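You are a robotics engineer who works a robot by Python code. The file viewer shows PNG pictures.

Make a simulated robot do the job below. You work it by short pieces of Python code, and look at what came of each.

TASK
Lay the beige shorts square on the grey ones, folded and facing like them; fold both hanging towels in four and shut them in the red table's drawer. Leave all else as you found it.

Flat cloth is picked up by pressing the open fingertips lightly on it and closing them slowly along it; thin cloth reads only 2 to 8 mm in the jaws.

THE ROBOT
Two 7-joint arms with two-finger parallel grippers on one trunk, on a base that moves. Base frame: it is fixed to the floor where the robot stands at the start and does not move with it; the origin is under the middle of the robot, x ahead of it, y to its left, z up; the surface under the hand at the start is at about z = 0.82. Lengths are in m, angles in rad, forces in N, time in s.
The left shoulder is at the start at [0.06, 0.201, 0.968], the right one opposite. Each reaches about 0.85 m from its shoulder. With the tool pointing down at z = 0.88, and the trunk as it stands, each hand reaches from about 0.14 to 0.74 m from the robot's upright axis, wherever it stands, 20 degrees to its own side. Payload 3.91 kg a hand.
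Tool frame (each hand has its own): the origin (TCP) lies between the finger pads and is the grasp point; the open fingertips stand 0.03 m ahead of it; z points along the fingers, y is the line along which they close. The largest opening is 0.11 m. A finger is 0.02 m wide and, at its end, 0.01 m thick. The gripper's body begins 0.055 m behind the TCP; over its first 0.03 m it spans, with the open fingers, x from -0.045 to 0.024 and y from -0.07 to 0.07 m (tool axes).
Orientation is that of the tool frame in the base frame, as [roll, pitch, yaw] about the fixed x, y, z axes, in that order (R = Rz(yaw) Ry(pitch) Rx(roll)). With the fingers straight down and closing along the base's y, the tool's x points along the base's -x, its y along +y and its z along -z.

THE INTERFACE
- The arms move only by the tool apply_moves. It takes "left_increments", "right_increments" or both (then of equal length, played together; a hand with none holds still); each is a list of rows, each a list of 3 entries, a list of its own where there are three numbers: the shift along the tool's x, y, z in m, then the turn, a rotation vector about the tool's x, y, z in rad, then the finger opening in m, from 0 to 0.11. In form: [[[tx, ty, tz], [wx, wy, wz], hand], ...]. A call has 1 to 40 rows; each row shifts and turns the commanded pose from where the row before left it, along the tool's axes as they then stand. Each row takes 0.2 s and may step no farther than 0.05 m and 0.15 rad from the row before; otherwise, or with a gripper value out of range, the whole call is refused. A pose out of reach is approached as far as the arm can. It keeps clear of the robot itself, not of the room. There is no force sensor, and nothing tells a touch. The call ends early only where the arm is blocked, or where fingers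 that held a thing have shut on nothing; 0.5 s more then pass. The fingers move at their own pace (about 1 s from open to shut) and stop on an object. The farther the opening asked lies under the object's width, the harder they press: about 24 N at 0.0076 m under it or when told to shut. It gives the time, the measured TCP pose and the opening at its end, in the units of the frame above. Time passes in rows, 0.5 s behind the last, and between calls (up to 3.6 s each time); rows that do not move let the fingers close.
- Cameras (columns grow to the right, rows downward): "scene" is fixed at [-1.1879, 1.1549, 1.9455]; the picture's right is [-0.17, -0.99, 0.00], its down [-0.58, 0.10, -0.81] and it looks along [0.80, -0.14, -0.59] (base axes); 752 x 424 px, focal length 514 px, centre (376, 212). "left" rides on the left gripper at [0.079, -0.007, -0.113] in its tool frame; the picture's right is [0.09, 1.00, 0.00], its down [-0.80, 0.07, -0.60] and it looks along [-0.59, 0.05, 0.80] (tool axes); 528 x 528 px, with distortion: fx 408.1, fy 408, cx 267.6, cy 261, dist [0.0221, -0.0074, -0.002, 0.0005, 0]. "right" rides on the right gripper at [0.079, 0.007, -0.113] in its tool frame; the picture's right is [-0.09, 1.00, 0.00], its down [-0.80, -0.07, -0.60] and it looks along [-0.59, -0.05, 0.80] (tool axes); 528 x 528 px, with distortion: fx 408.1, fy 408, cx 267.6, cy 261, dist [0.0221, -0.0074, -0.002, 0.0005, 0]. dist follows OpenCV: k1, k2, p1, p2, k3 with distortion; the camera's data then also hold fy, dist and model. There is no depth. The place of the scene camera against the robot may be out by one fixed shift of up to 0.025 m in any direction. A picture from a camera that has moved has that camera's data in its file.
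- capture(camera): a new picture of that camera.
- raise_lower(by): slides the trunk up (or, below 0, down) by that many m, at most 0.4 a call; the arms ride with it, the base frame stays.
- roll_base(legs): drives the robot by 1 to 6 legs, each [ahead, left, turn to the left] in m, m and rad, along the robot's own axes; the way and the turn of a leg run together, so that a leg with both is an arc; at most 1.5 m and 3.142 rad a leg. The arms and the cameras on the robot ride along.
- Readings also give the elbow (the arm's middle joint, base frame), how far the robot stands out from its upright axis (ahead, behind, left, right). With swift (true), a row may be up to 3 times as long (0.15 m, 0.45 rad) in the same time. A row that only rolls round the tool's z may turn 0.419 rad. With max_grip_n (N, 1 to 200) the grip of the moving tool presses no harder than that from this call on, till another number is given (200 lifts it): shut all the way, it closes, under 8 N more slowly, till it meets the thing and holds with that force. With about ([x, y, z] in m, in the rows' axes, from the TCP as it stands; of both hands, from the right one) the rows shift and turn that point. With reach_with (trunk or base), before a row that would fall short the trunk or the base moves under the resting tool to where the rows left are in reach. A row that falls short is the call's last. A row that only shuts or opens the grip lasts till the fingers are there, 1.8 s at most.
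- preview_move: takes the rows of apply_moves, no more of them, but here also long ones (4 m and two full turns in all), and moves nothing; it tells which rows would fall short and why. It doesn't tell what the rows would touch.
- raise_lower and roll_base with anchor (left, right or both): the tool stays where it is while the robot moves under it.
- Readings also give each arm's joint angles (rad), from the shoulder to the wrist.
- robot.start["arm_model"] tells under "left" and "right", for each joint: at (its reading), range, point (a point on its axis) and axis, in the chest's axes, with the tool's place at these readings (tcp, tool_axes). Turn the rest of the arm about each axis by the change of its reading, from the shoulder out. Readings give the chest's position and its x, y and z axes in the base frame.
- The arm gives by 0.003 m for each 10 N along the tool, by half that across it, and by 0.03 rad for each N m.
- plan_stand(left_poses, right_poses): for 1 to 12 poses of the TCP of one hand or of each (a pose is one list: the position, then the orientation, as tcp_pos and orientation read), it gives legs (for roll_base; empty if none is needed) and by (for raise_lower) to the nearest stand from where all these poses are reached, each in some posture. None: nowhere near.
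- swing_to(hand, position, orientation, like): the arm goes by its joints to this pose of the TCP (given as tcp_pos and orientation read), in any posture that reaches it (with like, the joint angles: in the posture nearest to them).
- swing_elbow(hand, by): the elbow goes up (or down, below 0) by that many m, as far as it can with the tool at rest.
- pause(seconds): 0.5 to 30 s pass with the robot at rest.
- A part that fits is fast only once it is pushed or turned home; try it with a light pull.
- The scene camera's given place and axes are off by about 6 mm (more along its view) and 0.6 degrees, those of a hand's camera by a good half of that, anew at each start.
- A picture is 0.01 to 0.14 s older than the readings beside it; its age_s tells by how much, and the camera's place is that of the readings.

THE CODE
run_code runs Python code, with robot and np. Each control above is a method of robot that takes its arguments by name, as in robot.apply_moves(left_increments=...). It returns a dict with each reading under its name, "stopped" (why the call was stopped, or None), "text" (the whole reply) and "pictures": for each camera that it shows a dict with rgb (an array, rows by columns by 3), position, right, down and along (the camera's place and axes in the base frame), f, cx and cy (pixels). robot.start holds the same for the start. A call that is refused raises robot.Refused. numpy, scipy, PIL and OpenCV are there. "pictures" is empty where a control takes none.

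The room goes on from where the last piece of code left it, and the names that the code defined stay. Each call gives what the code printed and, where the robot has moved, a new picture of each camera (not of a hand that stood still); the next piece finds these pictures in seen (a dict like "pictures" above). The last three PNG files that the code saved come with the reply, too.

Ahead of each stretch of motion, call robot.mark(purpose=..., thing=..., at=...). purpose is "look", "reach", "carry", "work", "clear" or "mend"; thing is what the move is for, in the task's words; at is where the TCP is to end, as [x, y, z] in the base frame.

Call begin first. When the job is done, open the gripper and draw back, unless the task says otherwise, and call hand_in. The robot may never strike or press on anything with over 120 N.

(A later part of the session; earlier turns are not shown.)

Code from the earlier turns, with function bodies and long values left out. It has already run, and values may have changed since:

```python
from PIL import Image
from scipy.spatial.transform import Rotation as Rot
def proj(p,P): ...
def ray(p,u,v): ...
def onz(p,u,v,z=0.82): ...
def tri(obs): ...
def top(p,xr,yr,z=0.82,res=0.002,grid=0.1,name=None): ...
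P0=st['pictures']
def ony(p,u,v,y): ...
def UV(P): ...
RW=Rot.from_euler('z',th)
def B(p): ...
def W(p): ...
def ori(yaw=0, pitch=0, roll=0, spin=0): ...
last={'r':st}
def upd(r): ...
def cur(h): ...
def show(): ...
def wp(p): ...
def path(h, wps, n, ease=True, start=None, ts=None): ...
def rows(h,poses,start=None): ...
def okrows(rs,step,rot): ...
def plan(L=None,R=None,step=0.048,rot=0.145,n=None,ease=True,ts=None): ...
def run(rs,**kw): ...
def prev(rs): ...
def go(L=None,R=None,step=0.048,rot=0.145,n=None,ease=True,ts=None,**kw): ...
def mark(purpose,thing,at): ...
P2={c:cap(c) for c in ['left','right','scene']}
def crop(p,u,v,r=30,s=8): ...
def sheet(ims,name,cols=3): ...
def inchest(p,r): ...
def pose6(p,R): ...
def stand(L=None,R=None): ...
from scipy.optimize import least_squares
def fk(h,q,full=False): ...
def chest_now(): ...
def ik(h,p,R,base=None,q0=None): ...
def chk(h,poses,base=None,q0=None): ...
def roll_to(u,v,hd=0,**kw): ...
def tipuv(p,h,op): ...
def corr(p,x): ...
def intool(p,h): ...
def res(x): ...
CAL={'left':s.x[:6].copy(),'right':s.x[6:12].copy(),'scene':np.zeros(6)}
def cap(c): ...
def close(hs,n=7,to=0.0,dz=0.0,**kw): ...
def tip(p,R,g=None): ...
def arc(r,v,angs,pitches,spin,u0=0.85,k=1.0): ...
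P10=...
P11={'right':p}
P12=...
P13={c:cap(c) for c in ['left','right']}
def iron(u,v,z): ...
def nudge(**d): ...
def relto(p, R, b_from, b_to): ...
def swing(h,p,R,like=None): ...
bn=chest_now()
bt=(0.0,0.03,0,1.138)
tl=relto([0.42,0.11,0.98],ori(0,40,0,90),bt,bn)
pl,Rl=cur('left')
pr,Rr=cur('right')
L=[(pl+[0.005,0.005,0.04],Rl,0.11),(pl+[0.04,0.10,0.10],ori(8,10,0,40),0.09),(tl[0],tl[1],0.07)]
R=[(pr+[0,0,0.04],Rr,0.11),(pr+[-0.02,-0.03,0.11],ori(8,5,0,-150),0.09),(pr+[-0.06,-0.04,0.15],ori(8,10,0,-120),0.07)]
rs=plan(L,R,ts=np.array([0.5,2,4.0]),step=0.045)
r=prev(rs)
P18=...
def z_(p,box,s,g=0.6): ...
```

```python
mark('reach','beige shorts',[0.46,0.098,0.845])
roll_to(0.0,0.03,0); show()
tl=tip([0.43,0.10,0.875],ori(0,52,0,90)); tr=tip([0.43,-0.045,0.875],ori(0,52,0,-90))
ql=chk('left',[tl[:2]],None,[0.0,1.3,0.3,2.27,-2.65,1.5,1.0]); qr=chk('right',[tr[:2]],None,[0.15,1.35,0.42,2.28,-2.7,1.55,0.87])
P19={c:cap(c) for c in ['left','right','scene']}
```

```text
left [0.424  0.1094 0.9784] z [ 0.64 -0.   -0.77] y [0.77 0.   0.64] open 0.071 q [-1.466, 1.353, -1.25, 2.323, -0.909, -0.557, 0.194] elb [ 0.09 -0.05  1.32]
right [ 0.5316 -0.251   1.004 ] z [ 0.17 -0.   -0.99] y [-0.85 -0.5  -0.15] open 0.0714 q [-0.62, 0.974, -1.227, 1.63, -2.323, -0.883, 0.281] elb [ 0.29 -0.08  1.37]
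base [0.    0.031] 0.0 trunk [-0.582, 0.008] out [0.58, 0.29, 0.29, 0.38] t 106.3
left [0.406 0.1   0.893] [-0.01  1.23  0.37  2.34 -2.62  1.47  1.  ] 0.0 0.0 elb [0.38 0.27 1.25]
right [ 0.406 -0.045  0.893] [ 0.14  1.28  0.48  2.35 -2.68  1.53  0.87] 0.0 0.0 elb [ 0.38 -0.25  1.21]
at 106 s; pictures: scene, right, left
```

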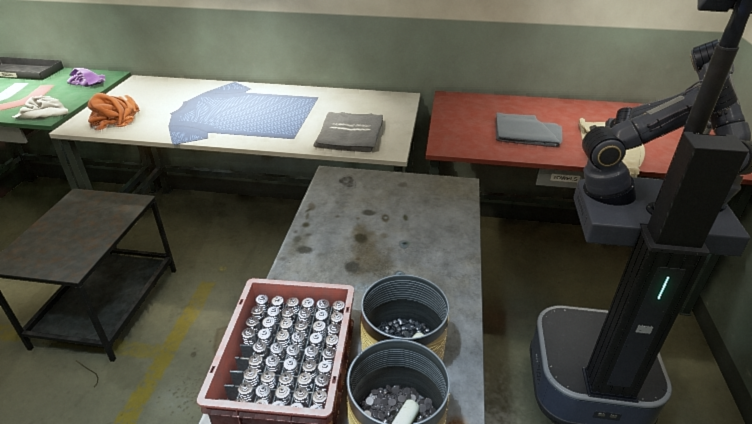

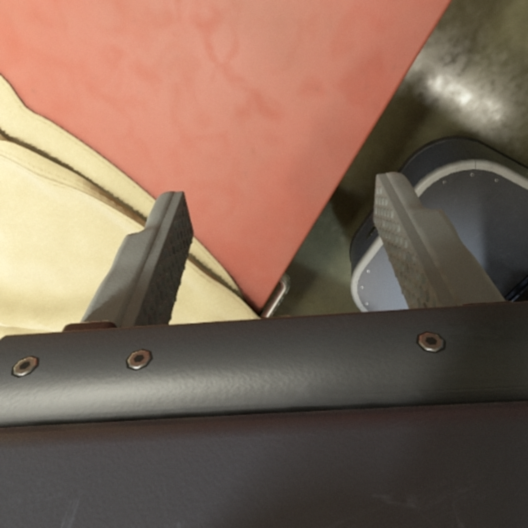

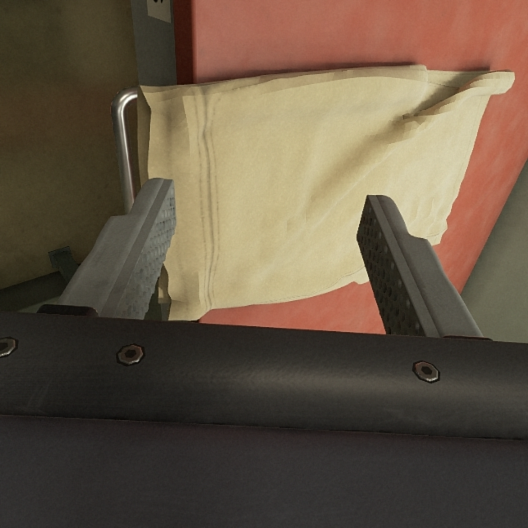

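```python
def jpath(h,q1,n=9):
    q0=np.array(last['r'][h+'_joint angles']);bu,bv,hd,cz=chest_now();Rb=Rot.from_euler('z',hd,degrees=True)
    for s in np.linspace(0,1,n):
        P,Rt,pts=fk(h,q0+s*(np.array(q1)-q0),True)
        print('  ',(Rb.apply(P+Rt[:,2]*0.03)+[bu,bv,cz]).round(2),'z',Rb.apply(Rt[:,2]).round(2),'elb',(Rb.apply(pts[3])+[bu,bv,cz]).round(2))
tl=tip([0.43,0.10,0.92],ori(0,50,0,90)); tr=tip([0.43,-0.045,0.92],ori(0,50,0,-90))
ql=chk('left',[tl[:2]],None,[0.0,1.15,0.37,2.3,-2.55,1.4,1.0]); qr=chk('right',[tr[:2]],None,[0.1,1.2,0.45,2.3,-2.6,1.45,0.87])
jpath('left',ql);print();jpath('right',qr)
```

```text
left [0.407 0.1   0.939] [-0.04  1.04  0.45  2.39 -2.45  1.34  0.93] 0.0 0.0 elb [0.35 0.28 1.3 ]
right [ 0.407 -0.045  0.939] [ 0.09  1.08  0.55  2.4  -2.48  1.4   0.84] 0.0 0.0 elb [ 0.36 -0.25  1.28]
   [0.44 0.11 0.96] z [ 0.65 -0.   -0.76] elb [ 0.1  -0.05  1.32]
   [0.39 0.17 0.89] z [ 0.41  0.21 -0.89] elb [ 0.15 -0.03  1.33]
   [0.33 0.21 0.85] z [ 0.22  0.36 -0.91] elb [ 0.2  -0.01  1.33]
   [0.3  0.23 0.83] z [ 0.12  0.44 -0.89] elb [0.25 0.03 1.33]
   [0.28 0.23 0.82] z [ 0.13  0.45 -0.89] elb [0.29 0.07 1.33]
   [0.3  0.2  0.81] z [ 0.22  0.38 -0.9 ] elb [0.32 0.12 1.32]
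   [0.33 0.17 0.82] z [ 0.37  0.26 -0.89] elb [0.34 0.17 1.32]
   [0.38 0.13 0.86] z [ 0.56  0.11 -0.82] elb [0.35 0.23 1.31]
   [0.43 0.1  0.92] z [ 0.77 -0.   -0.64] elb [0.35 0.28 1.3 ]

   [ 0.54 -0.25  0.98] z [ 0.18 -0.   -0.98] elb [ 0.29 -0.08  1.37]
   [ 0.53 -0.24  0.91] z [ 0.2  -0.04 -0.98] elb [ 0.3  -0.1   1.36]
   [ 0.51 -0.22  0.86] z [ 0.23 -0.07 -0.97] elb [ 0.32 -0.12  1.35]
   [ 0.49 -0.19  0.82] z [ 0.28 -0.09 -0.96] elb [ 0.33 -0.14  1.34]
   [ 0.47 -0.16  0.8 ] z [ 0.35 -0.09 -0.93] elb [ 0.34 -0.16  1.33]
   [ 0.45 -0.12  0.8 ] z [ 0.43 -0.07 -0.9 ] elb [ 0.35 -0.18  1.32]
   [ 0.44 -0.09  0.83] z [ 0.54 -0.05 -0.84] elb [ 0.35 -0.2   1.31]
   [ 0.43 -0.06  0.87] z [ 0.65 -0.02 -0.76] elb [ 0.36 -0.23  1.29]
   [ 0.43 -0.04  0.92] z [ 0.77  0.   -0.64] elb [ 0.36 -0.25  1.28]
at 106 s; pictures: none, as the robot has not moved
```

```python
mark('reach','beige shorts',tl[0])
try:
    swing('left',tl[0],tl[1],ql); show()
    mark('reach','beige shorts',tr[0])
    swing('right',tr[0],tr[1],qr); show()
except robot.Refused as e: print('refused',e)
P20={c:cap(c) for c in ['left','right','scene']}
top(P20['left'],(0.38,0.7),(-0.15,0.2),z=0.826,name='a.png',res=0.0004,grid=0.02)
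top(P20['right'],(0.38,0.7),(-0.15,0.2),z=0.826,name='b.png',res=0.0004,grid=0.02)
```

```text
left [0.407  0.1005 0.9393] z [ 0.77  0.   -0.64] y [ 0.64 -0.    0.77] open 0.071 q [-0.052, 1.03, 0.443, 2.391, -2.447, 1.333, 0.942] elb [0.35 0.28 1.31]
right [ 0.5294 -0.2509  1.0052] z [ 0.17 -0.   -0.99] y [-0.85 -0.5  -0.15] open 0.0714 q [-0.621, 0.972, -1.229, 1.635, -2.325, -0.881, 0.279] elb [ 0.29 -0.08  1.37]
base [-0.    0.03] 0.0 trunk [-0.582, 0.008] out [0.58, 0.29, 0.33, 0.38] t 110.1
left [0.4064 0.1005 0.9395] z [ 0.77  0.   -0.64] y [ 0.64 -0.    0.77] open 0.071 q [-0.052, 1.03, 0.442, 2.393, -2.447, 1.333, 0.942] elb [0.35 0.28 1.31]
right [ 0.407  -0.0447  0.9395] z [ 0.76  0.   -0.65] y [-0.65  0.   -0.76] open 0.0714 q [0.068, 1.061, 0.538, 2.402, -2.475, 1.384, 0.857] elb [ 0.35 -0.25  1.29]
base [-0.    0.03] 0.0 trunk [-0.582, 0.008] out [0.46, 0.29, 0.33, 0.36] t 114.0
at 114 s; pictures: scene, right, left, a.png, b.png
```

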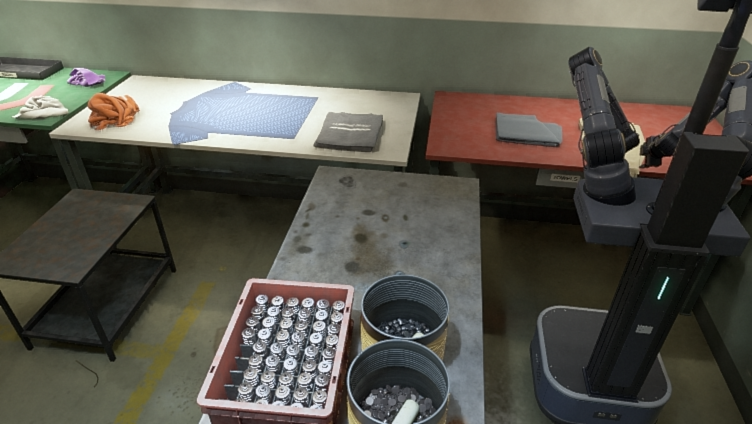

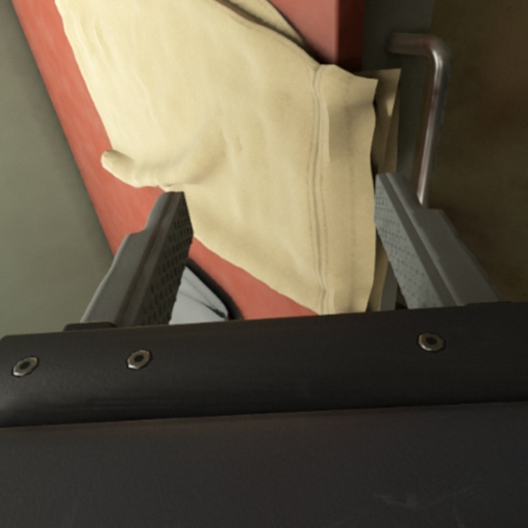

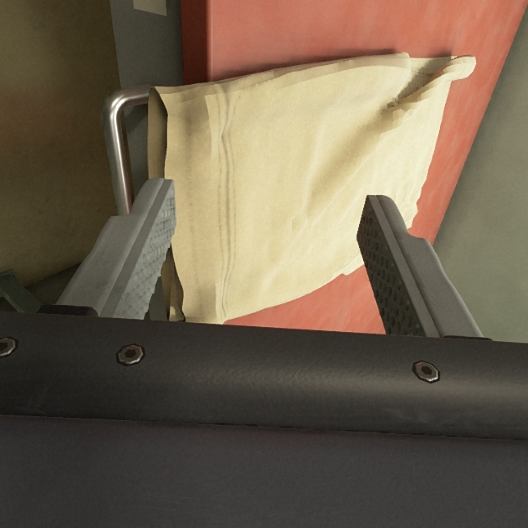

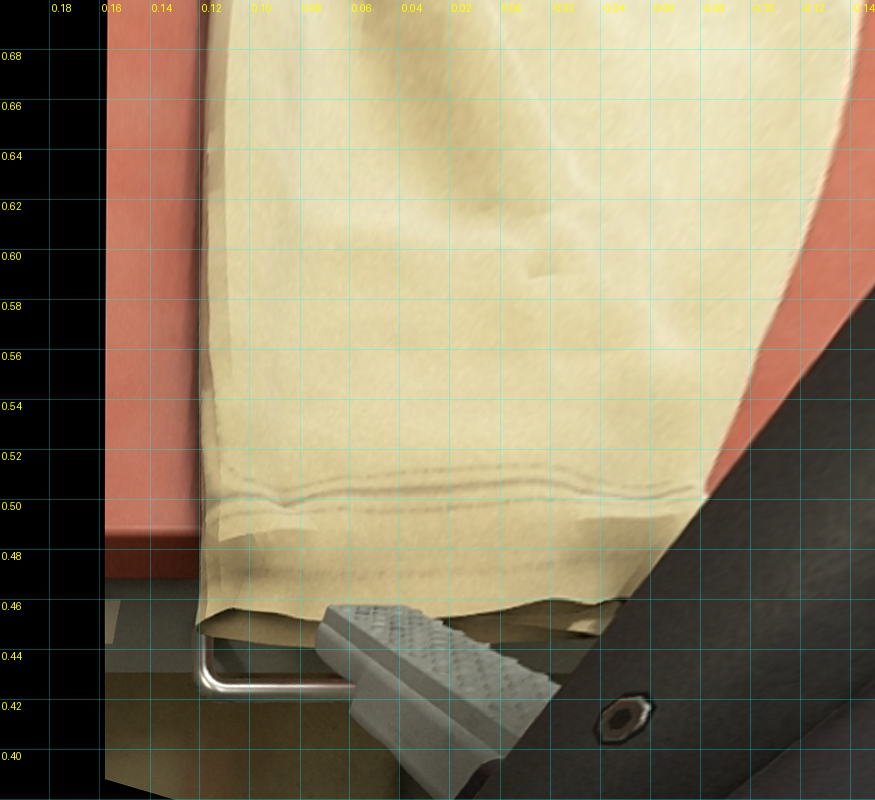

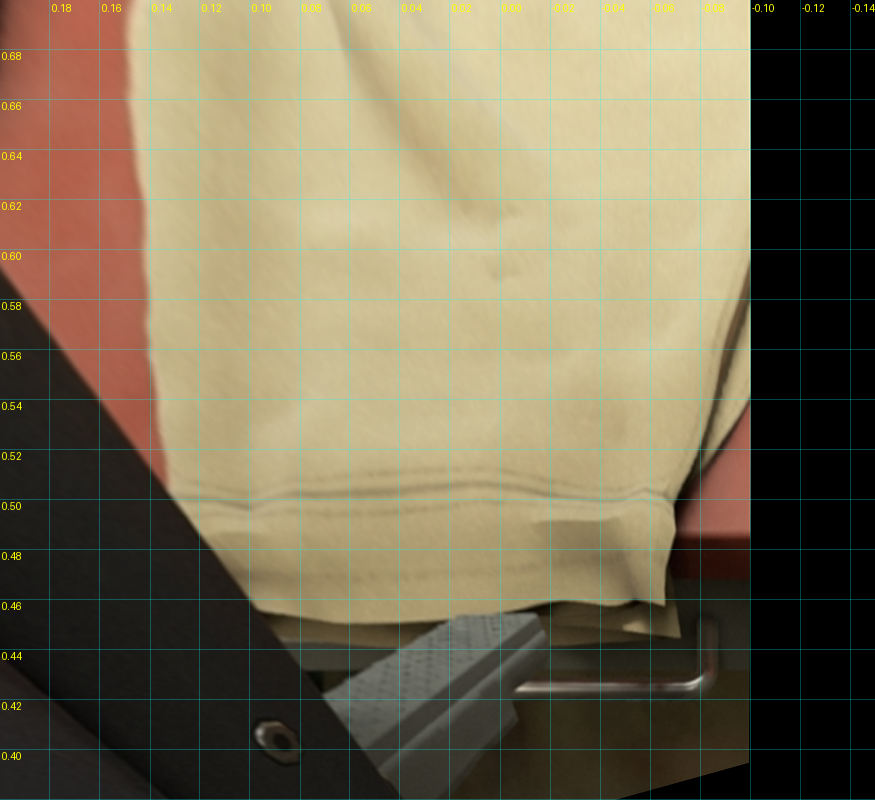

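```python
PL0=corr(wp(P0['left']),CAL['left']);PR0=corr(wp(P0['right']),CAL['right'])
print('handle L',tri([(P19['left'],119,101),(P20['left'],113,103),(PL0,103,52)]))
print('handle R',tri([(P20['right'],437,47),(PR0,393,105)]))
print('post L base',tri([(P20['left'],148,95),(PL0,100,124)]))
print('post R base',tri([(P20['right'],389,43),(PR0,373,152)]))
print('band L',tri([(P19['left'],140,86),(P20['left'],150,87)]))
print('band R low',tri([(P20['right'],401,69),(P19['left'],168,320)]))
L=[tip([0.425,0.10,0.85],ori(0,56,0,90),0.08),tip([0.445,0.098,0.828],ori(0,58,0,90),0.08),tip([0.487,0.098,0.826],ori(0,58,0,90),0.08)]
R=[tip([0.425,-0.045,0.85],ori(0,56,0,-90),0.08),tip([0.445,-0.045,0.828],ori(0,58,0,-90),0.08),tip([0.487,-0.045,0.826],ori(0,58,0,-90),0.08)]
rs=plan(L,R,step=0.025); r=prev(rs); print(len(rs['left']))
```

```text
handle L (array([0.46799211, 0.0936312 , 0.75587377]), [0.0007038748629057823, 0.0001724627037059925, 0.0005609625816857414])
handle R (array([ 0.47140995, -0.0656192 ,  0.75156873]), [0.00029197242901347046, 0.0002919724290134964])
post L base (array([0.51887027, 0.08720025, 0.723497  ]), [0.0032132707814193527, 0.003213270781419437])
post R base (array([ 0.50463935, -0.06690784,  0.75404071]), [0.00020338453857280536, 0.00020338453857280365])
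band L (array([0.46497795, 0.1144597 , 0.80160047]), [0.00025951839877740365, 0.0002595183987773423])
band R low (array([ 0.45502597, -0.07025458,  0.82086285]), [0.005659140506201114, 0.00565914050620109])
every row is in reach
7
at 114 s; pictures: scene
```

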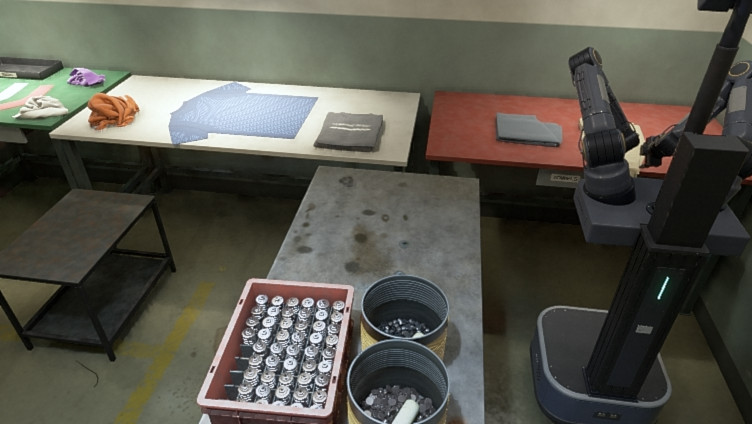

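```python
L=[tip([0.428,0.098,0.86],ori(0,62,0,90),0.076),tip([0.445,0.096,0.818],ori(0,70,0,90),0.076)]
R=[tip([0.428,-0.046,0.86],ori(0,62,0,-90),0.076),tip([0.445,-0.046,0.818],ori(0,70,0,-90),0.076)]
rs=plan(L+[tip([0.495,0.096,0.818],ori(0,70,0,90))],R+[tip([0.495,-0.046,0.818],ori(0,70,0,-90))],step=0.025); r=prev(rs)
if 'every row' in r['text']:
    mark('reach','beige shorts',[0.458,-0.046,0.837]); go(L,R,step=0.025); show()
    P21={c:cap(c) for c in ['left','right']}
```

```text
left hand would fall short: row 5, 6 (row 5: the arm would meet the robot's body; short by 0.009 m and 0.035 rad; another posture of the arm reaches the last pose; with reach_with the robot looks for a place from which the rows are in reach)
right hand would fall short: row 5, 6, 7 (row 5: the arm would meet the robot's body; short by 0.01 m and 0.035 rad; another posture of the arm reaches the last pose; with reach_with the robot looks for a place from which the rows are in reach)
at 114 s; pictures: scene
```

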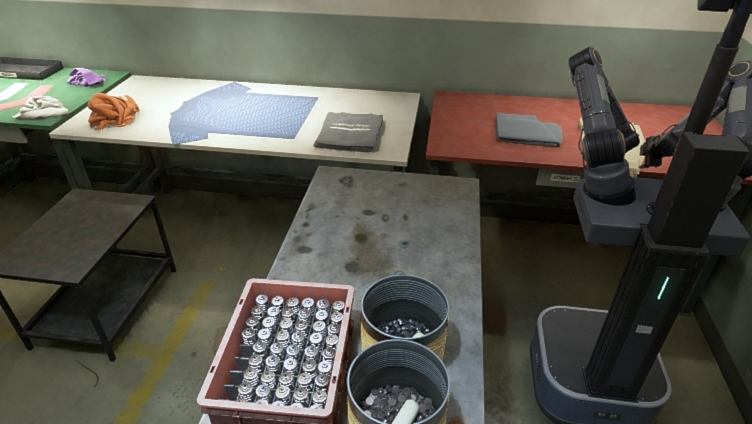

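```python
mark('reach','beige shorts',[0.458,-0.046,0.837])
roll_to(-0.06,0.03,0); show()
L=[tip([0.41,0.098,0.85],ori(0,63,0,90),0.076),tip([0.447,0.096,0.818],ori(0,70,0,90),0.076)]
R=[tip([0.41,-0.046,0.85],ori(0,63,0,-90),0.076),tip([0.447,-0.046,0.818],ori(0,70,0,-90),0.076)]
rs=plan(L+[tip([0.495,0.096,0.818],ori(0,70,0,90))],R+[tip([0.495,-0.046,0.818],ori(0,70,0,-90))],step=0.025); r=prev(rs)
if 'every row' in r['text']:
    go(L,R,step=0.025); show()
    P21={c:cap(c) for c in ['left','right']}
```

```text
left [0.3473 0.1006 0.9395] z [ 0.77  0.   -0.64] y [ 0.64 -0.    0.77] open 0.071 q [-0.052, 1.03, 0.442, 2.393, -2.447, 1.335, 0.942] elb [0.29 0.28 1.31]
right [ 0.3475 -0.0444  0.9399] z [ 0.77  0.   -0.64] y [-0.64  0.   -0.77] open 0.0714 q [0.066, 1.063, 0.538, 2.403, -2.478, 1.389, 0.862] elb [ 0.3  -0.25  1.29]
base [-0.063  0.028] -0.1 trunk [-0.583, 0.007] out [0.46, 0.29, 0.33, 0.36] t 115.4
every row is in reach
left [0.419  0.0959 0.8287] z [ 0.94 -0.   -0.34] y [0.34 0.   0.94] open 0.0762 q [-0.202, 1.51, -0.002, 1.988, -2.836, 1.583, 1.314] elb [0.33 0.18 1.18]
right [ 0.4187 -0.0464  0.8281] z [ 0.94  0.   -0.34] y [-0.34 -0.   -0.94] open 0.0752 q [-0.183, 1.503, -0.026, 2.004, -2.864, 1.587, 1.332] elb [ 0.33 -0.12  1.18]
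base [-0.063  0.027] -0.1 trunk [-0.583, 0.007] out [0.52, 0.29, 0.29, 0.29] t 117.7
at 118 s; pictures: scene, right, left
```

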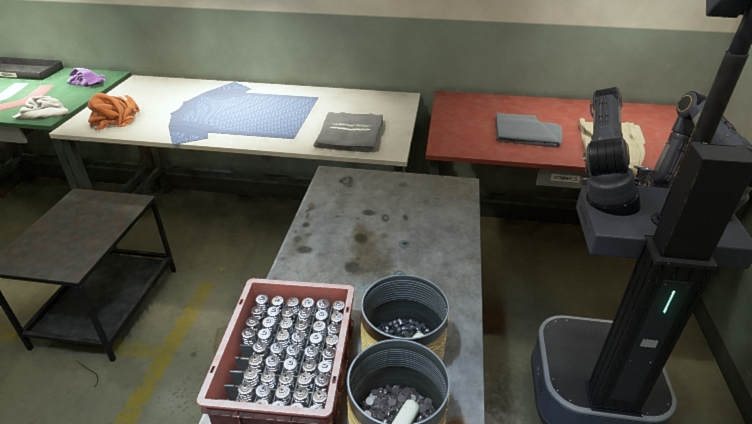

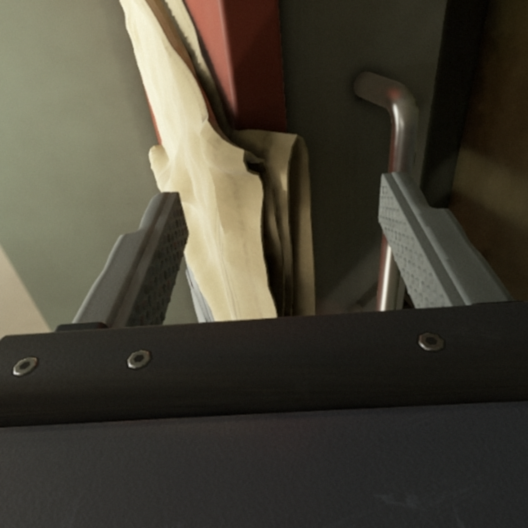

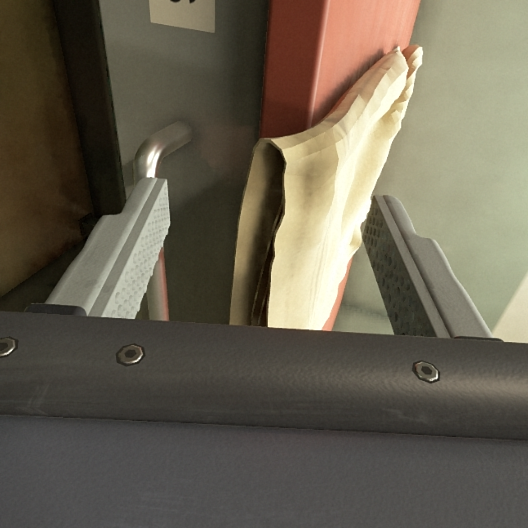

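```python
print('band L',tri([(P21['left'],268,138),(P20['left'],152,86)]))
print('band R low',tri([(P20['right'],401,69),(P21['right'],298,135)]))
print('band R top',tri([(P20['right'],379,79),(P21['right'],262,160)]))
print('handle post R',tri([(P20['right'],389,43),(P21['right'],362,84)]))
print('handle post L',tri([(P21['left'],180,135),(PL0,100,124)]))
L=[tip([0.494,0.096,0.819],ori(0,70,0,90),0.076)]
R=[tip([0.494,-0.046,0.819],ori(0,70,0,-90),0.076)]
L+=[tip([0.4895,0.096,0.819],ori(0,70,0,90),0.04),tip([0.485,0.096,0.826],ori(0,70,0,90),0.0)]
R+=[tip([0.4895,-0.046,0.819],ori(0,70,0,-90),0.04),tip([0.485,-0.046,0.826],ori(0,70,0,-90),0.0)]
rs=plan(L,R,n=9,ts=np.array([3,6,9.]),ease=False)
for h in rs: rs[h].append([[0,0,0],[0,0,0],0.0])
mark('reach','beige shorts',R[-1][0]); run(rs); show()
P22={c:cap(c) for c in ['left','right']}
sheet([crop(P22['left'],270,200,110,3),crop(P22['right'],270,190,110,3)],'a.png')
```

```text
band L (array([0.4580566 , 0.11865019, 0.81339873]), [0.00044235161438498, 0.0004423516143849745])
band R low (array([ 0.46054818, -0.06579947,  0.8029516 ]), [0.0004182496233510786, 0.0004182496233510459])
band R top (array([ 0.46134618, -0.06171168,  0.81902241]), [0.002282248892885403, 0.002282248892885303])
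handle post R (array([ 0.51192649, -0.06482813,  0.74421729]), [0.00026916695799242794, 0.0002691669579923325])
handle post L (array([0.50890339, 0.09323372, 0.7450135 ]), [0.0026260916950156285, 0.002626091695015666])
left [0.4577 0.0952 0.8364] z [ 0.94 -0.   -0.34] y [ 0.34 -0.    0.94] open 0.0077 q [-0.311, 1.464, -0.115, 1.909, -2.782, 1.417, 1.395] elb [0.32 0.15 1.21]
right [ 0.4568 -0.0456  0.8361] z [ 0.94  0.   -0.34] y [-0.34  0.   -0.94] open 0.0058 q [-0.286, 1.456, -0.129, 1.927, -2.812, 1.424, 1.414] elb [ 0.32 -0.09  1.21]
base [-0.063  0.027] -0.1 trunk [-0.583, 0.007] out [0.55, 0.29, 0.29, 0.29] t 121.5
at 121 s; pictures: scene, right, left, a.png
```

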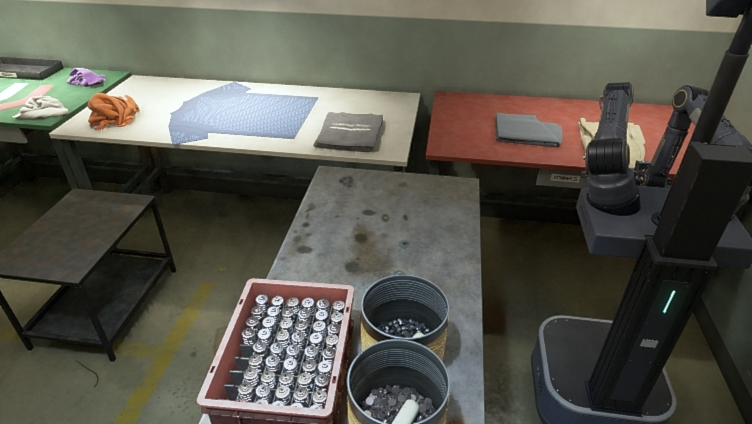

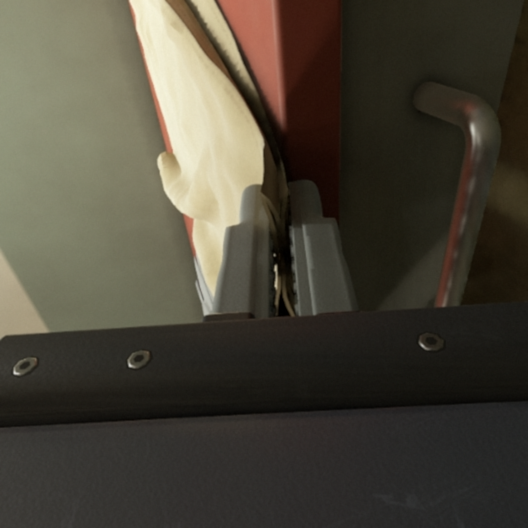

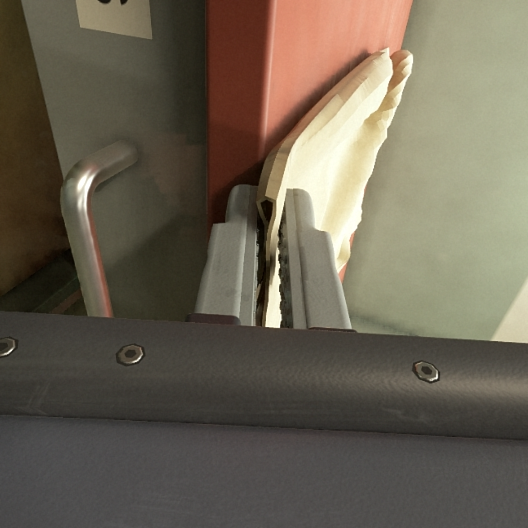

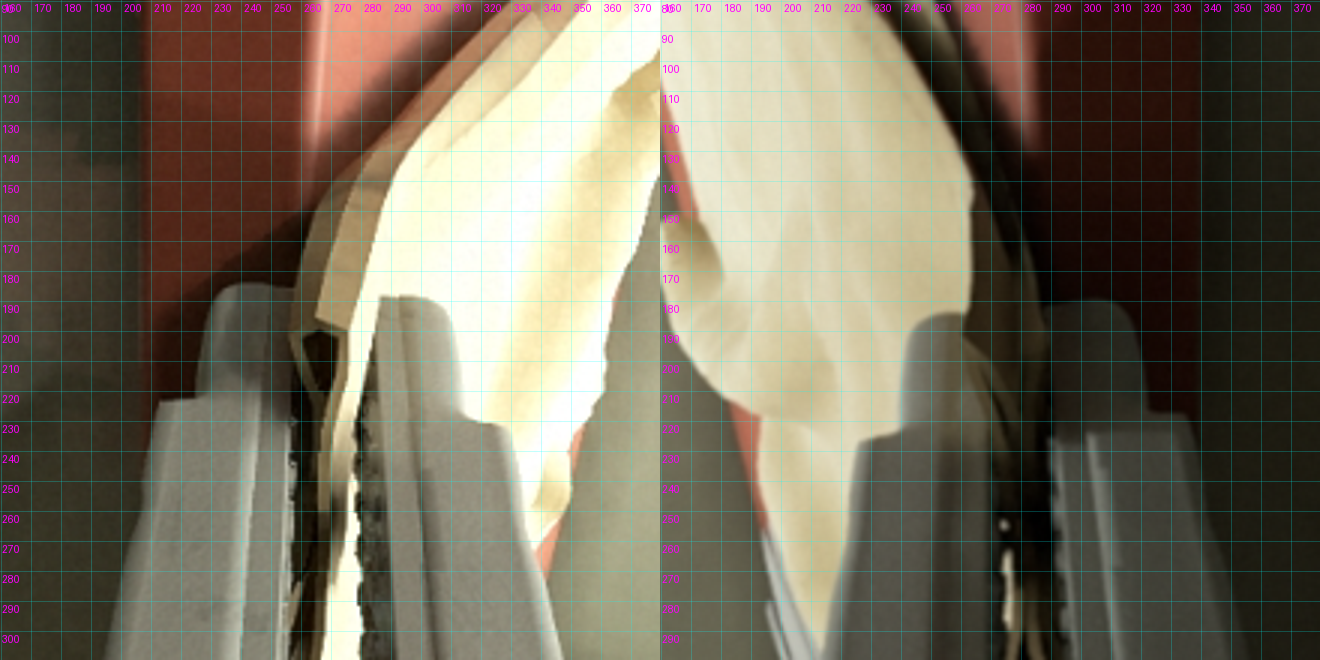

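```python
WP=[(0.492,0.85,68),(0.53,0.93,57),(0.57,1.06,44),(0.58,1.2,35),(0.56,1.335,30)]
L=[tip([u,0.096,z],ori(0,p_,0,90),0) for u,z,p_ in WP]
R=[tip([u,-0.046,z],ori(0,p_,0,-90),0) for u,z,p_ in WP]
rs=plan(L,R,step=0.035); r=prev(rs); print(len(rs['left']))
if 'every row' in r['text']:
    mark('carry','beige shorts',R[-1][0]); run(rs); show()
    P23={c:cap(c) for c in ['left','right','scene']}
    Image.fromarray(P23['scene']['rgb']).crop((560,0,752,190)).resize((192*5,190*5),Image.LANCZOS).save('a.png')
```

```text
every row is in reach
20
left [0.5441 0.0976 1.361 ] z [ 0.5  -0.   -0.87] y [0.87 0.   0.5 ] open 0.0077 q [-0.476, 0.653, 0.166, 0.726, -0.656, 1.48, -1.105] elb [0.18 0.24 1.42]
right [ 0.545  -0.044   1.3614] z [ 0.5  -0.   -0.87] y [-0.87 -0.   -0.5 ] open 0.0058 q [-0.482, 0.642, 0.119, 0.728, -0.621, 1.477, -1.134] elb [ 0.18 -0.17  1.43]
base [-0.063  0.027] -0.1 trunk [-0.583, 0.007] out [0.63, 0.29, 0.3, 0.3] t 126.2
at 126 s; pictures: scene, right, left, a.png
```

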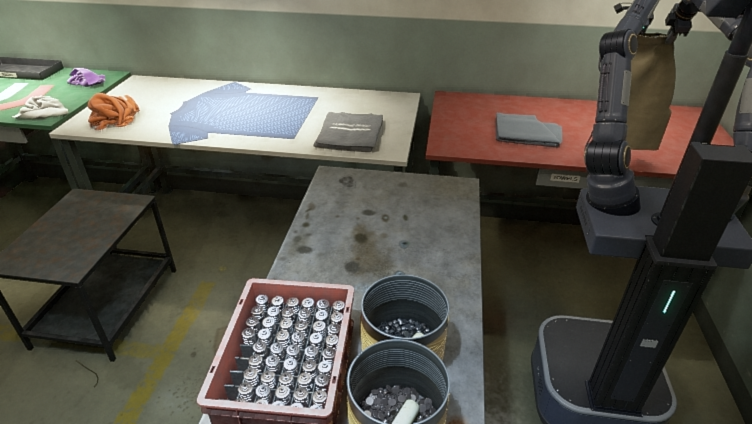

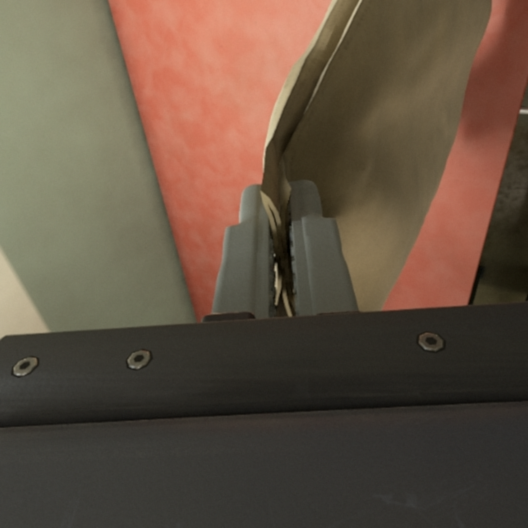

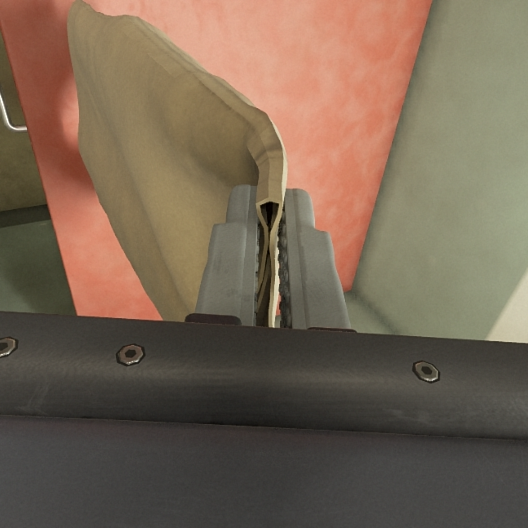

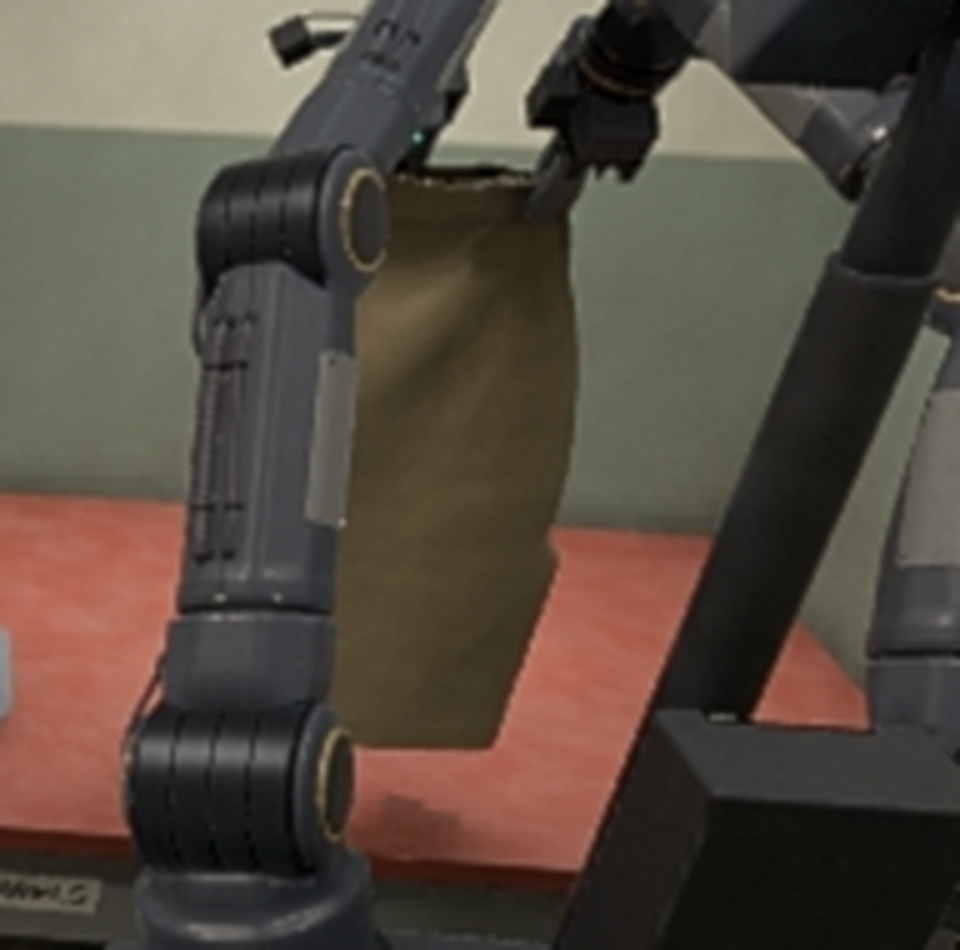

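```python
SW=wp(P0['scene'])
sheet([crop(SW,565,155,20,10),crop(SW,662,148,20,10),crop(P2['scene'],548,70,20,10),crop(SW,435,150,20,10),crop(SW,650,110,20,10),crop(SW,510,125,20,10)],'a.png')
z_(P23['scene'],(440,140,620,424),4,0.55).save('b.png')
print('grey far left',onz(P2['left'],402,250,0.844),'left edge near',onz(P2['left'],497,0,0.844),'far right',onz(P2['left'],244,237.5,0.844))
print('near right',onz(P10['left'],94,154,0.844),'near',onz(P10['left'],51,0,0.844),'far',onz(P10['left'],411,0,0.844))
print('near right',onz(P18['left'],155,168,0.844),'near',onz(P18['left'],166,0,0.844))
```

```text
grey far left [0.92020334 0.49658302 0.844     ] left edge near [0.66755152 0.49947369 0.844     ] far right [0.91860989 0.3069389  0.844     ]
near right [0.65216704 0.22783032 0.844     ] near [0.65223555 0.36230172 0.844     ] far [0.91905754 0.38706845 0.844     ]
near right [0.6537214  0.22931916 0.844     ] near [0.65530604 0.31580785 0.844     ]
at 126 s; pictures: a.png, b.png
```

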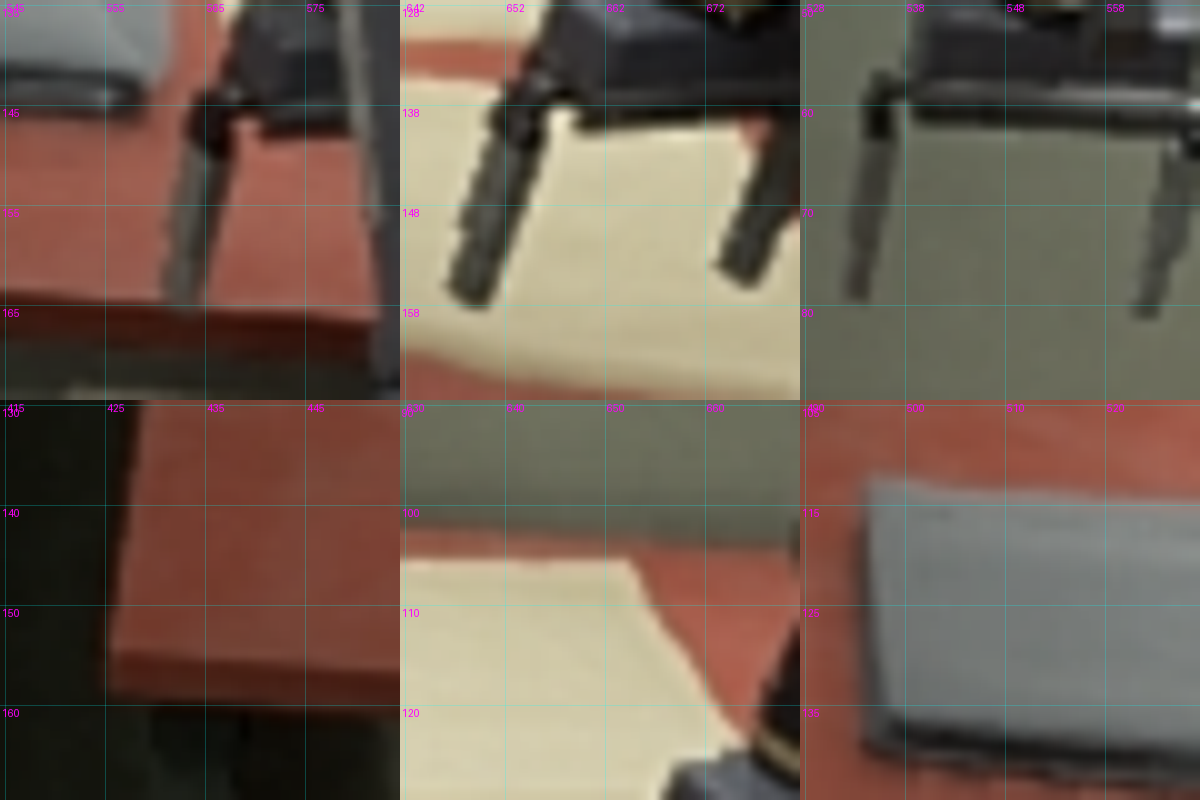

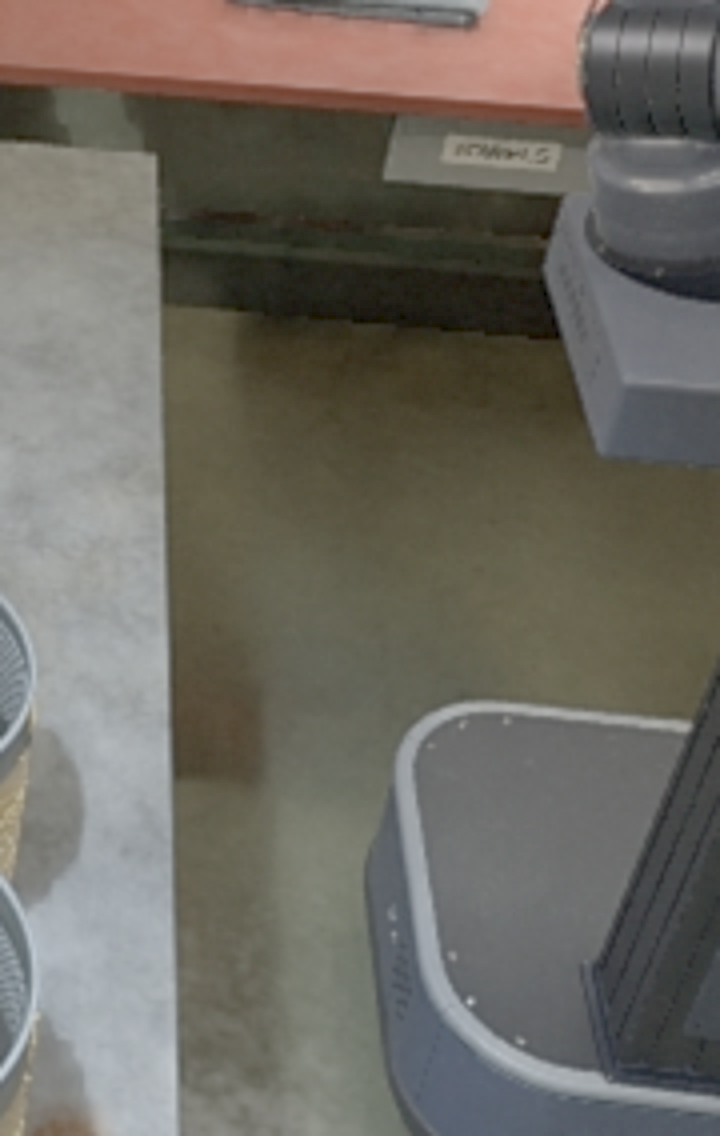

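```python
pts=[(W([0.5066,0.0288+0.06,0.8412]),(562.5,165)),(W([0.4182,-0.2866+0.06,0.8968]),(648.3,157.5)),(W([0.4182,-0.2866-0.06,0.8968]),(675.3,155.5)),
 (np.array([0.7223,0.3801,1.0998]),(533.2,79.3)),(np.array([0.7223,0.2601,1.0998]),(562,81.2)),(np.array([1.1596,-0.3073,0.825]),(652.5,105.3)),(np.array([0.920,0.4966,0.846]),(496.2,112)),(np.array([0.919,0.307,0.844]),(535.2,115.2)),(np.array([1.0415,0.1732,0.83]),(560.3,110))]
def f(x): 
    q=corr(SW,x); return np.r_[np.concatenate([(proj(q,P)-uv)/0.6 for P,uv in pts]),x[:3]/0.015,x[3:]/0.008]
s=least_squares(f,np.zeros(6),x_scale=0.01); print(s.x.round(4),f(s.x).round(1)); CAL['scene']=s.x.copy()
SC=corr(SW,s.x)
for uv in [(479.3,178.3),(484.5,423)]: print([onz(SC,*uv,z).round(3) for z in (0.75,0.8,0.9)])
print('red corner',onz(SC,425.5,154.7,0.822))
print('floor wall',onz(SC,702,312,0),onz(SC,740,375,0))
b=(0.41,0.24,0,1.138)
seq=[(0.86,1.32,15),(0.75,1.2,8),(0.645,1.10,0),(0.75,1.04,-5),(0.85,0.95,-15),(0.895,0.872,-30)]
chk('left',[tip([u,0.474,z],ori(0,p_,0,90))[:2] for u,z,p_ in seq],b)
chk('right',[tip([u,0.332,z],ori(0,p_,0,-90))[:2] for u,z,p_ in seq],b)
b=(0.41,0.22,12,1.138)
chk('left',[tip([u,0.474,z],ori(0,p_,0,90))[:2] for u,z,p_ in seq],b)
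chk('right',[tip([u,0.332,z],ori(0,p_,0,-90))[:2] for u,z,p_ in seq],b)
```

```text
[-0.0008 -0.0016 -0.0034 -0.0026 -0.0063 -0.002 ] [ 0.   0.1  0.2  0.2  0.2 -0.6  0.1  0.3 -0.1 -0.3  0.1  1.1  0.   0.6
  0.4  0.1 -1.1 -1.7 -0.1 -0.1 -0.2 -0.3 -0.8 -0.2]
[array([0.447, 0.573, 0.75 ]), array([0.366, 0.58 , 0.8  ]), array([0.205, 0.593, 0.9  ])]
[array([-0.72 ,  0.573,  0.75 ]), array([-0.752,  0.58 ,  0.8  ]), array([-0.816,  0.593,  0.9  ])]
red corner [0.49146678 0.81395897 0.822     ]
floor wall [ 0.54365371 -0.62780241  0.        ] [ 0.16681762 -0.66116646  0.        ]
left [0.852 0.474 1.349] [-0.28  0.13  0.05  1.25 -0.42  1.61 -1.34] 0.0 0.0 elb [0.51 0.55 1.46]
left [0.746 0.474 1.23 ] [-0.25 -0.14  0.02  1.87 -0.38  1.39 -1.26] 0.0 0.0 elb [0.42 0.57 1.45]
left [0.645 0.474 1.13 ] [-0.23 -0.31 -0.02  2.3  -0.37  1.26 -1.22] 0.0 0.0 elb [0.37 0.57 1.43]
left [0.753 0.474 1.07 ] [-0.13  0.18 -0.08  2.07 -0.38  1.04 -1.29] 0.0 0.0 elb [0.53 0.55 1.45]
left [0.858 0.474 0.979] [-0.02  0.69 -0.08  1.63 -0.34  1.1  -1.37] 0.0 0.0 elb [0.68 0.53 1.38]
left [0.91  0.474 0.898] [ 0.06  1.12 -0.07  1.13 -0.3   1.41 -1.46] 0.0 0.0 elb [0.77 0.51 1.27]
right [0.852 0.332 1.349] [-0.83  0.71  0.17  0.78 -0.53  1.77 -0.73] 0.0 0.0 elb [0.62 0.1  1.43]
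right [0.746 0.332 1.23 ] [-0.85  0.51  0.2   1.46 -0.4   1.43 -0.45] 0.0 0.0 elb [0.58 0.05 1.46]
right [0.645 0.332 1.13 ] [-0.9   0.5   0.25  1.84 -0.29  1.16 -0.27] 0.0 0.0 elb [0.57 0.06 1.46]
right [0.753 0.332 1.07 ] [-0.68  0.74  0.19  1.65 -0.32  1.12 -0.52] 0.0 0.0 elb [0.64 0.09 1.42]
right [0.858 0.332 0.979] [-0.48  1.12  0.18  1.22 -0.31  1.25 -0.77] 0.0 0.0 elb [0.74 0.12 1.33]
right [0.91  0.332 0.898] [-0.38  1.55  0.2   0.6  -0.25  1.63 -0.96] 0.0 0.0 elb [0.78 0.15 1.19]
left [0.852 0.474 1.349] [-0.3   0.32  0.19  1.09 -0.43  1.63 -1.39] 0.0 0.0 elb [0.51 0.53 1.45]
left [0.746 0.474 1.23 ] [-0.24  0.04  0.14  1.75 -0.36  1.36 -1.34] 0.0 0.0 elb [0.41 0.54 1.46]
left [0.645 0.474 1.13 ] [-0.21 -0.11  0.09  2.19 -0.35  1.19 -1.33] 0.0 0.0 elb [0.36 0.54 1.45]
left [0.753 0.474 1.07 ] [-0.17  0.35  0.04  1.92 -0.4   1.08 -1.32] 0.0 0.0 elb [0.52 0.54 1.44]
left [0.858 0.474 0.979] [-0.12  0.85  0.02  1.44 -0.39  1.21 -1.38] 0.0 0.0 elb [0.66 0.53 1.36]
left [0.91  0.474 0.898] [-0.08  1.31  0.01  0.85 -0.37  1.58 -1.48] 0.0 0.0 elb [0.74 0.5  1.23]
right [0.852 0.332 1.349] [-0.74  0.58  0.12  0.92 -0.53  1.75 -0.63] 0.0 0.0 elb [0.64 0.08 1.45]
right [0.746 0.332 1.23 ] [-0.78  0.42  0.16  1.54 -0.4   1.43 -0.35] 0.0 0.0 elb [0.61 0.04 1.46]
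right [0.645 0.332 1.13 ] [-0.84  0.44  0.21  1.89 -0.28  1.15 -0.15] 0.0 0.0 elb [0.6  0.05 1.46]
right [0.753 0.332 1.07 ] [-0.59  0.64  0.15  1.75 -0.31  1.07 -0.43] 0.0 0.0 elb [0.67 0.08 1.43]
right [0.858 0.332 0.979] [-0.34  0.99  0.14  1.38 -0.29  1.16 -0.71] 0.0 0.0 elb [0.76 0.12 1.35]
right [0.91  0.332 0.898] [-0.2   1.37  0.17  0.88 -0.22  1.47 -0.9 ] 0.0 0.0 elb [0.82 0.14 1.23]
at 126 s; pictures: none, as the robot has not moved
```

```python
SC23=corr(P23['scene'],CAL['scene'])
def onu(p,a,b,u):
    d=ray(p,a,b); return p['position']+d*(u-p['position'][0])/d[0]
print([onu(SC23,659,149.5,u).round(3) for u in (0.53,0.56,0.59)],[onu(SC23,671.5,111,u).round(3) for u in (0.53,0.56,0.59)])
bn=chest_now(); bt=(0.42,0.235,0,1.138)
tl=relto(*tip([0.875,0.475,1.335],ori(0,15,0,90))[:2],bt,bn); tr=relto(*tip([0.875,0.333,1.335],ori(0,15,0,-90))[:2],bt,bn)
rs=plan([tl],[tr],step=0.028); r=prev(rs); print(len(rs['left']),tl[0],tr[0])
if 'every row' in r['text']:
    mark('carry','beige shorts',[0.867,0.333,1.364]); run(rs); roll_to(*bt[:3]); show()
    P24={c:cap(c) for c in ['left','right','scene']}
    Image.fromarray(P24['scene']['rgb']).crop((450,0,650,190)).resize((200*5,190*5),Image.LANCZOS).save('a.png')
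```

```text
[array([ 0.53 , -0.142,  0.904]), array([ 0.56 , -0.155,  0.889]), array([ 0.59 , -0.167,  0.873])] [array([ 0.53 , -0.136,  1.076]), array([ 0.56 , -0.149,  1.063]), array([ 0.59 , -0.161,  1.05 ])]
every row is in reach
11 [0.39117775 0.27002725 1.36397777] [0.39091637 0.12802749 1.36397777]
left [0.8729 0.4758 1.3642] z [ 0.26  0.   -0.97] y [0.97 0.   0.26] open 0.0074 q [-0.206, 0.148, 0.141, 1.176, -0.433, 1.663, -1.351] elb [0.53 0.54 1.46]
right [0.8736 0.3333 1.3629] z [ 0.26 -0.   -0.96] y [-0.96 -0.   -0.26] open 0.0058 q [-0.848, 0.756, 0.159, 0.661, -0.548, 1.831, -0.759] elb [0.64 0.11 1.43]
base [0.427 0.234] 0.2 trunk [-0.583, 0.007] out [0.49, 0.29, 0.38, 0.3] t 135.5
at 136 s; pictures: scene, right, left, a.png
```

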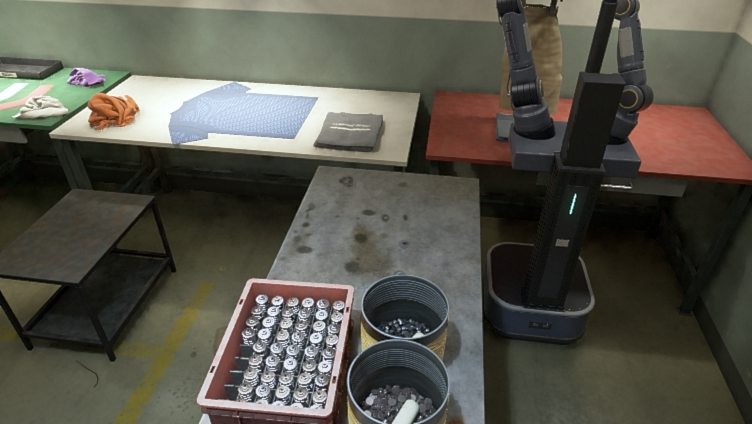

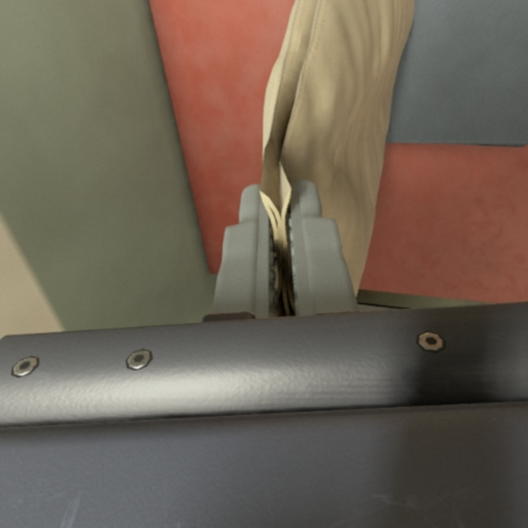

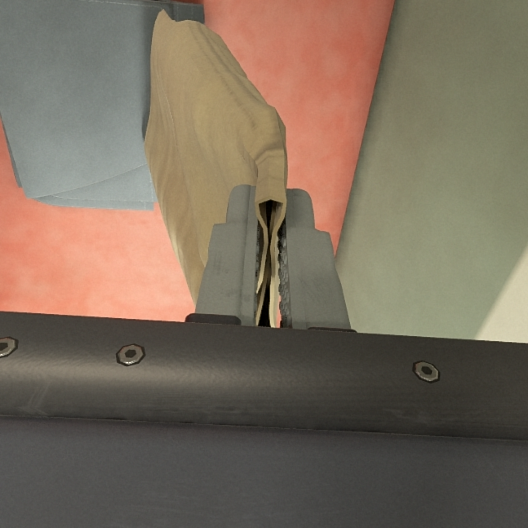

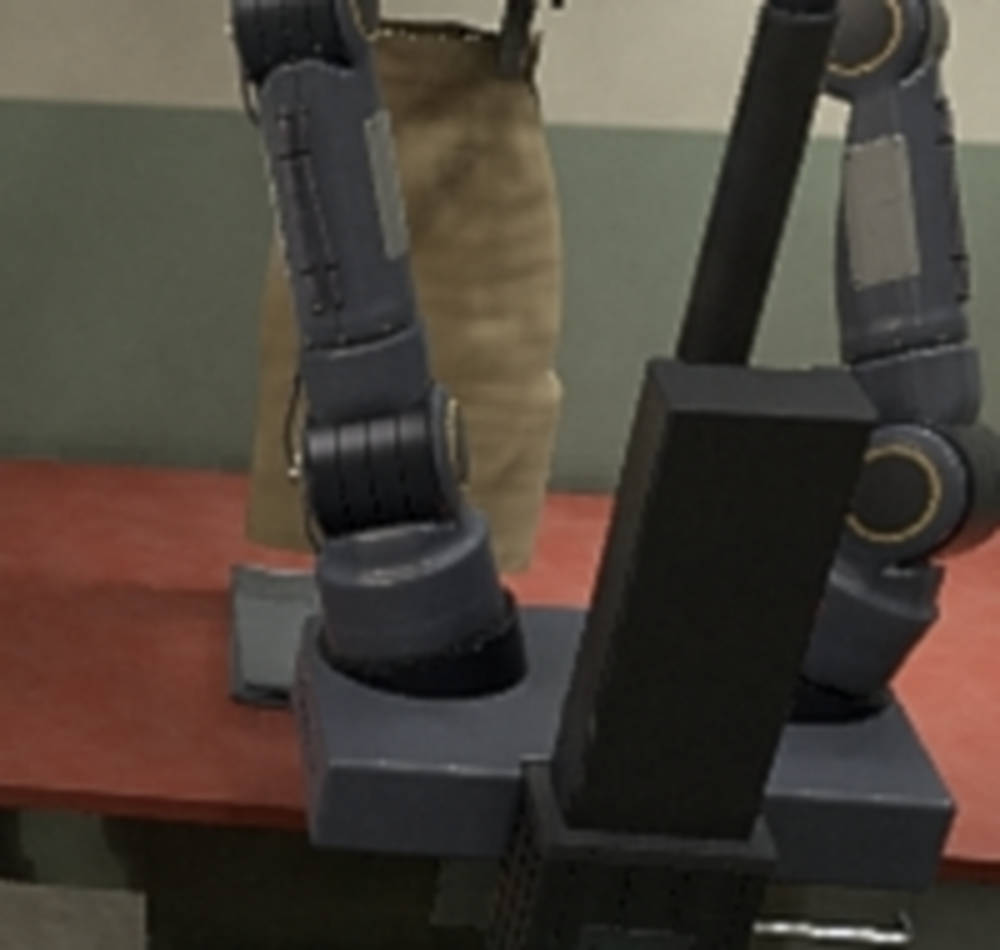

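```python
P24={c:cap(c) for c in ['left','right','scene']}
sheet([crop(P24['scene'],502,108,20,10),crop(P24['scene'],552,110,20,10),crop(P24['left'],175,30,40,5),crop(P24['left'],155,160,40,5),crop(P24['right'],390,40,40,5),crop(P24['right'],310,40,40,5)],'a.png')
print(tri([(P24['left'],161,10),(P24['scene'],499.6,108.2)]))
print(tri([(P24['left'],146,146),(P24['scene'],555.4,114.2)]))
d=ray(P24['scene'],555.4,114.2)
for u in (0.84,0.87,0.9): X=onu(P24['scene'],555.4,114.2,u); print(X.round(3),proj(P24['left'],X).round(0))
```

```text
(array([0.86334633, 0.49007711, 0.89442008]), [0.0009909762582074517, 0.0009909762582074337])
(array([0.83015739, 0.27489295, 0.88084311]), [0.043991966833781995, 0.043991966833782085])
[0.84  0.232 0.892] [157. 205.]
[0.87  0.225 0.878] [176. 204.]
[0.9   0.219 0.865] [194. 203.]
at 139 s; pictures: a.png
```

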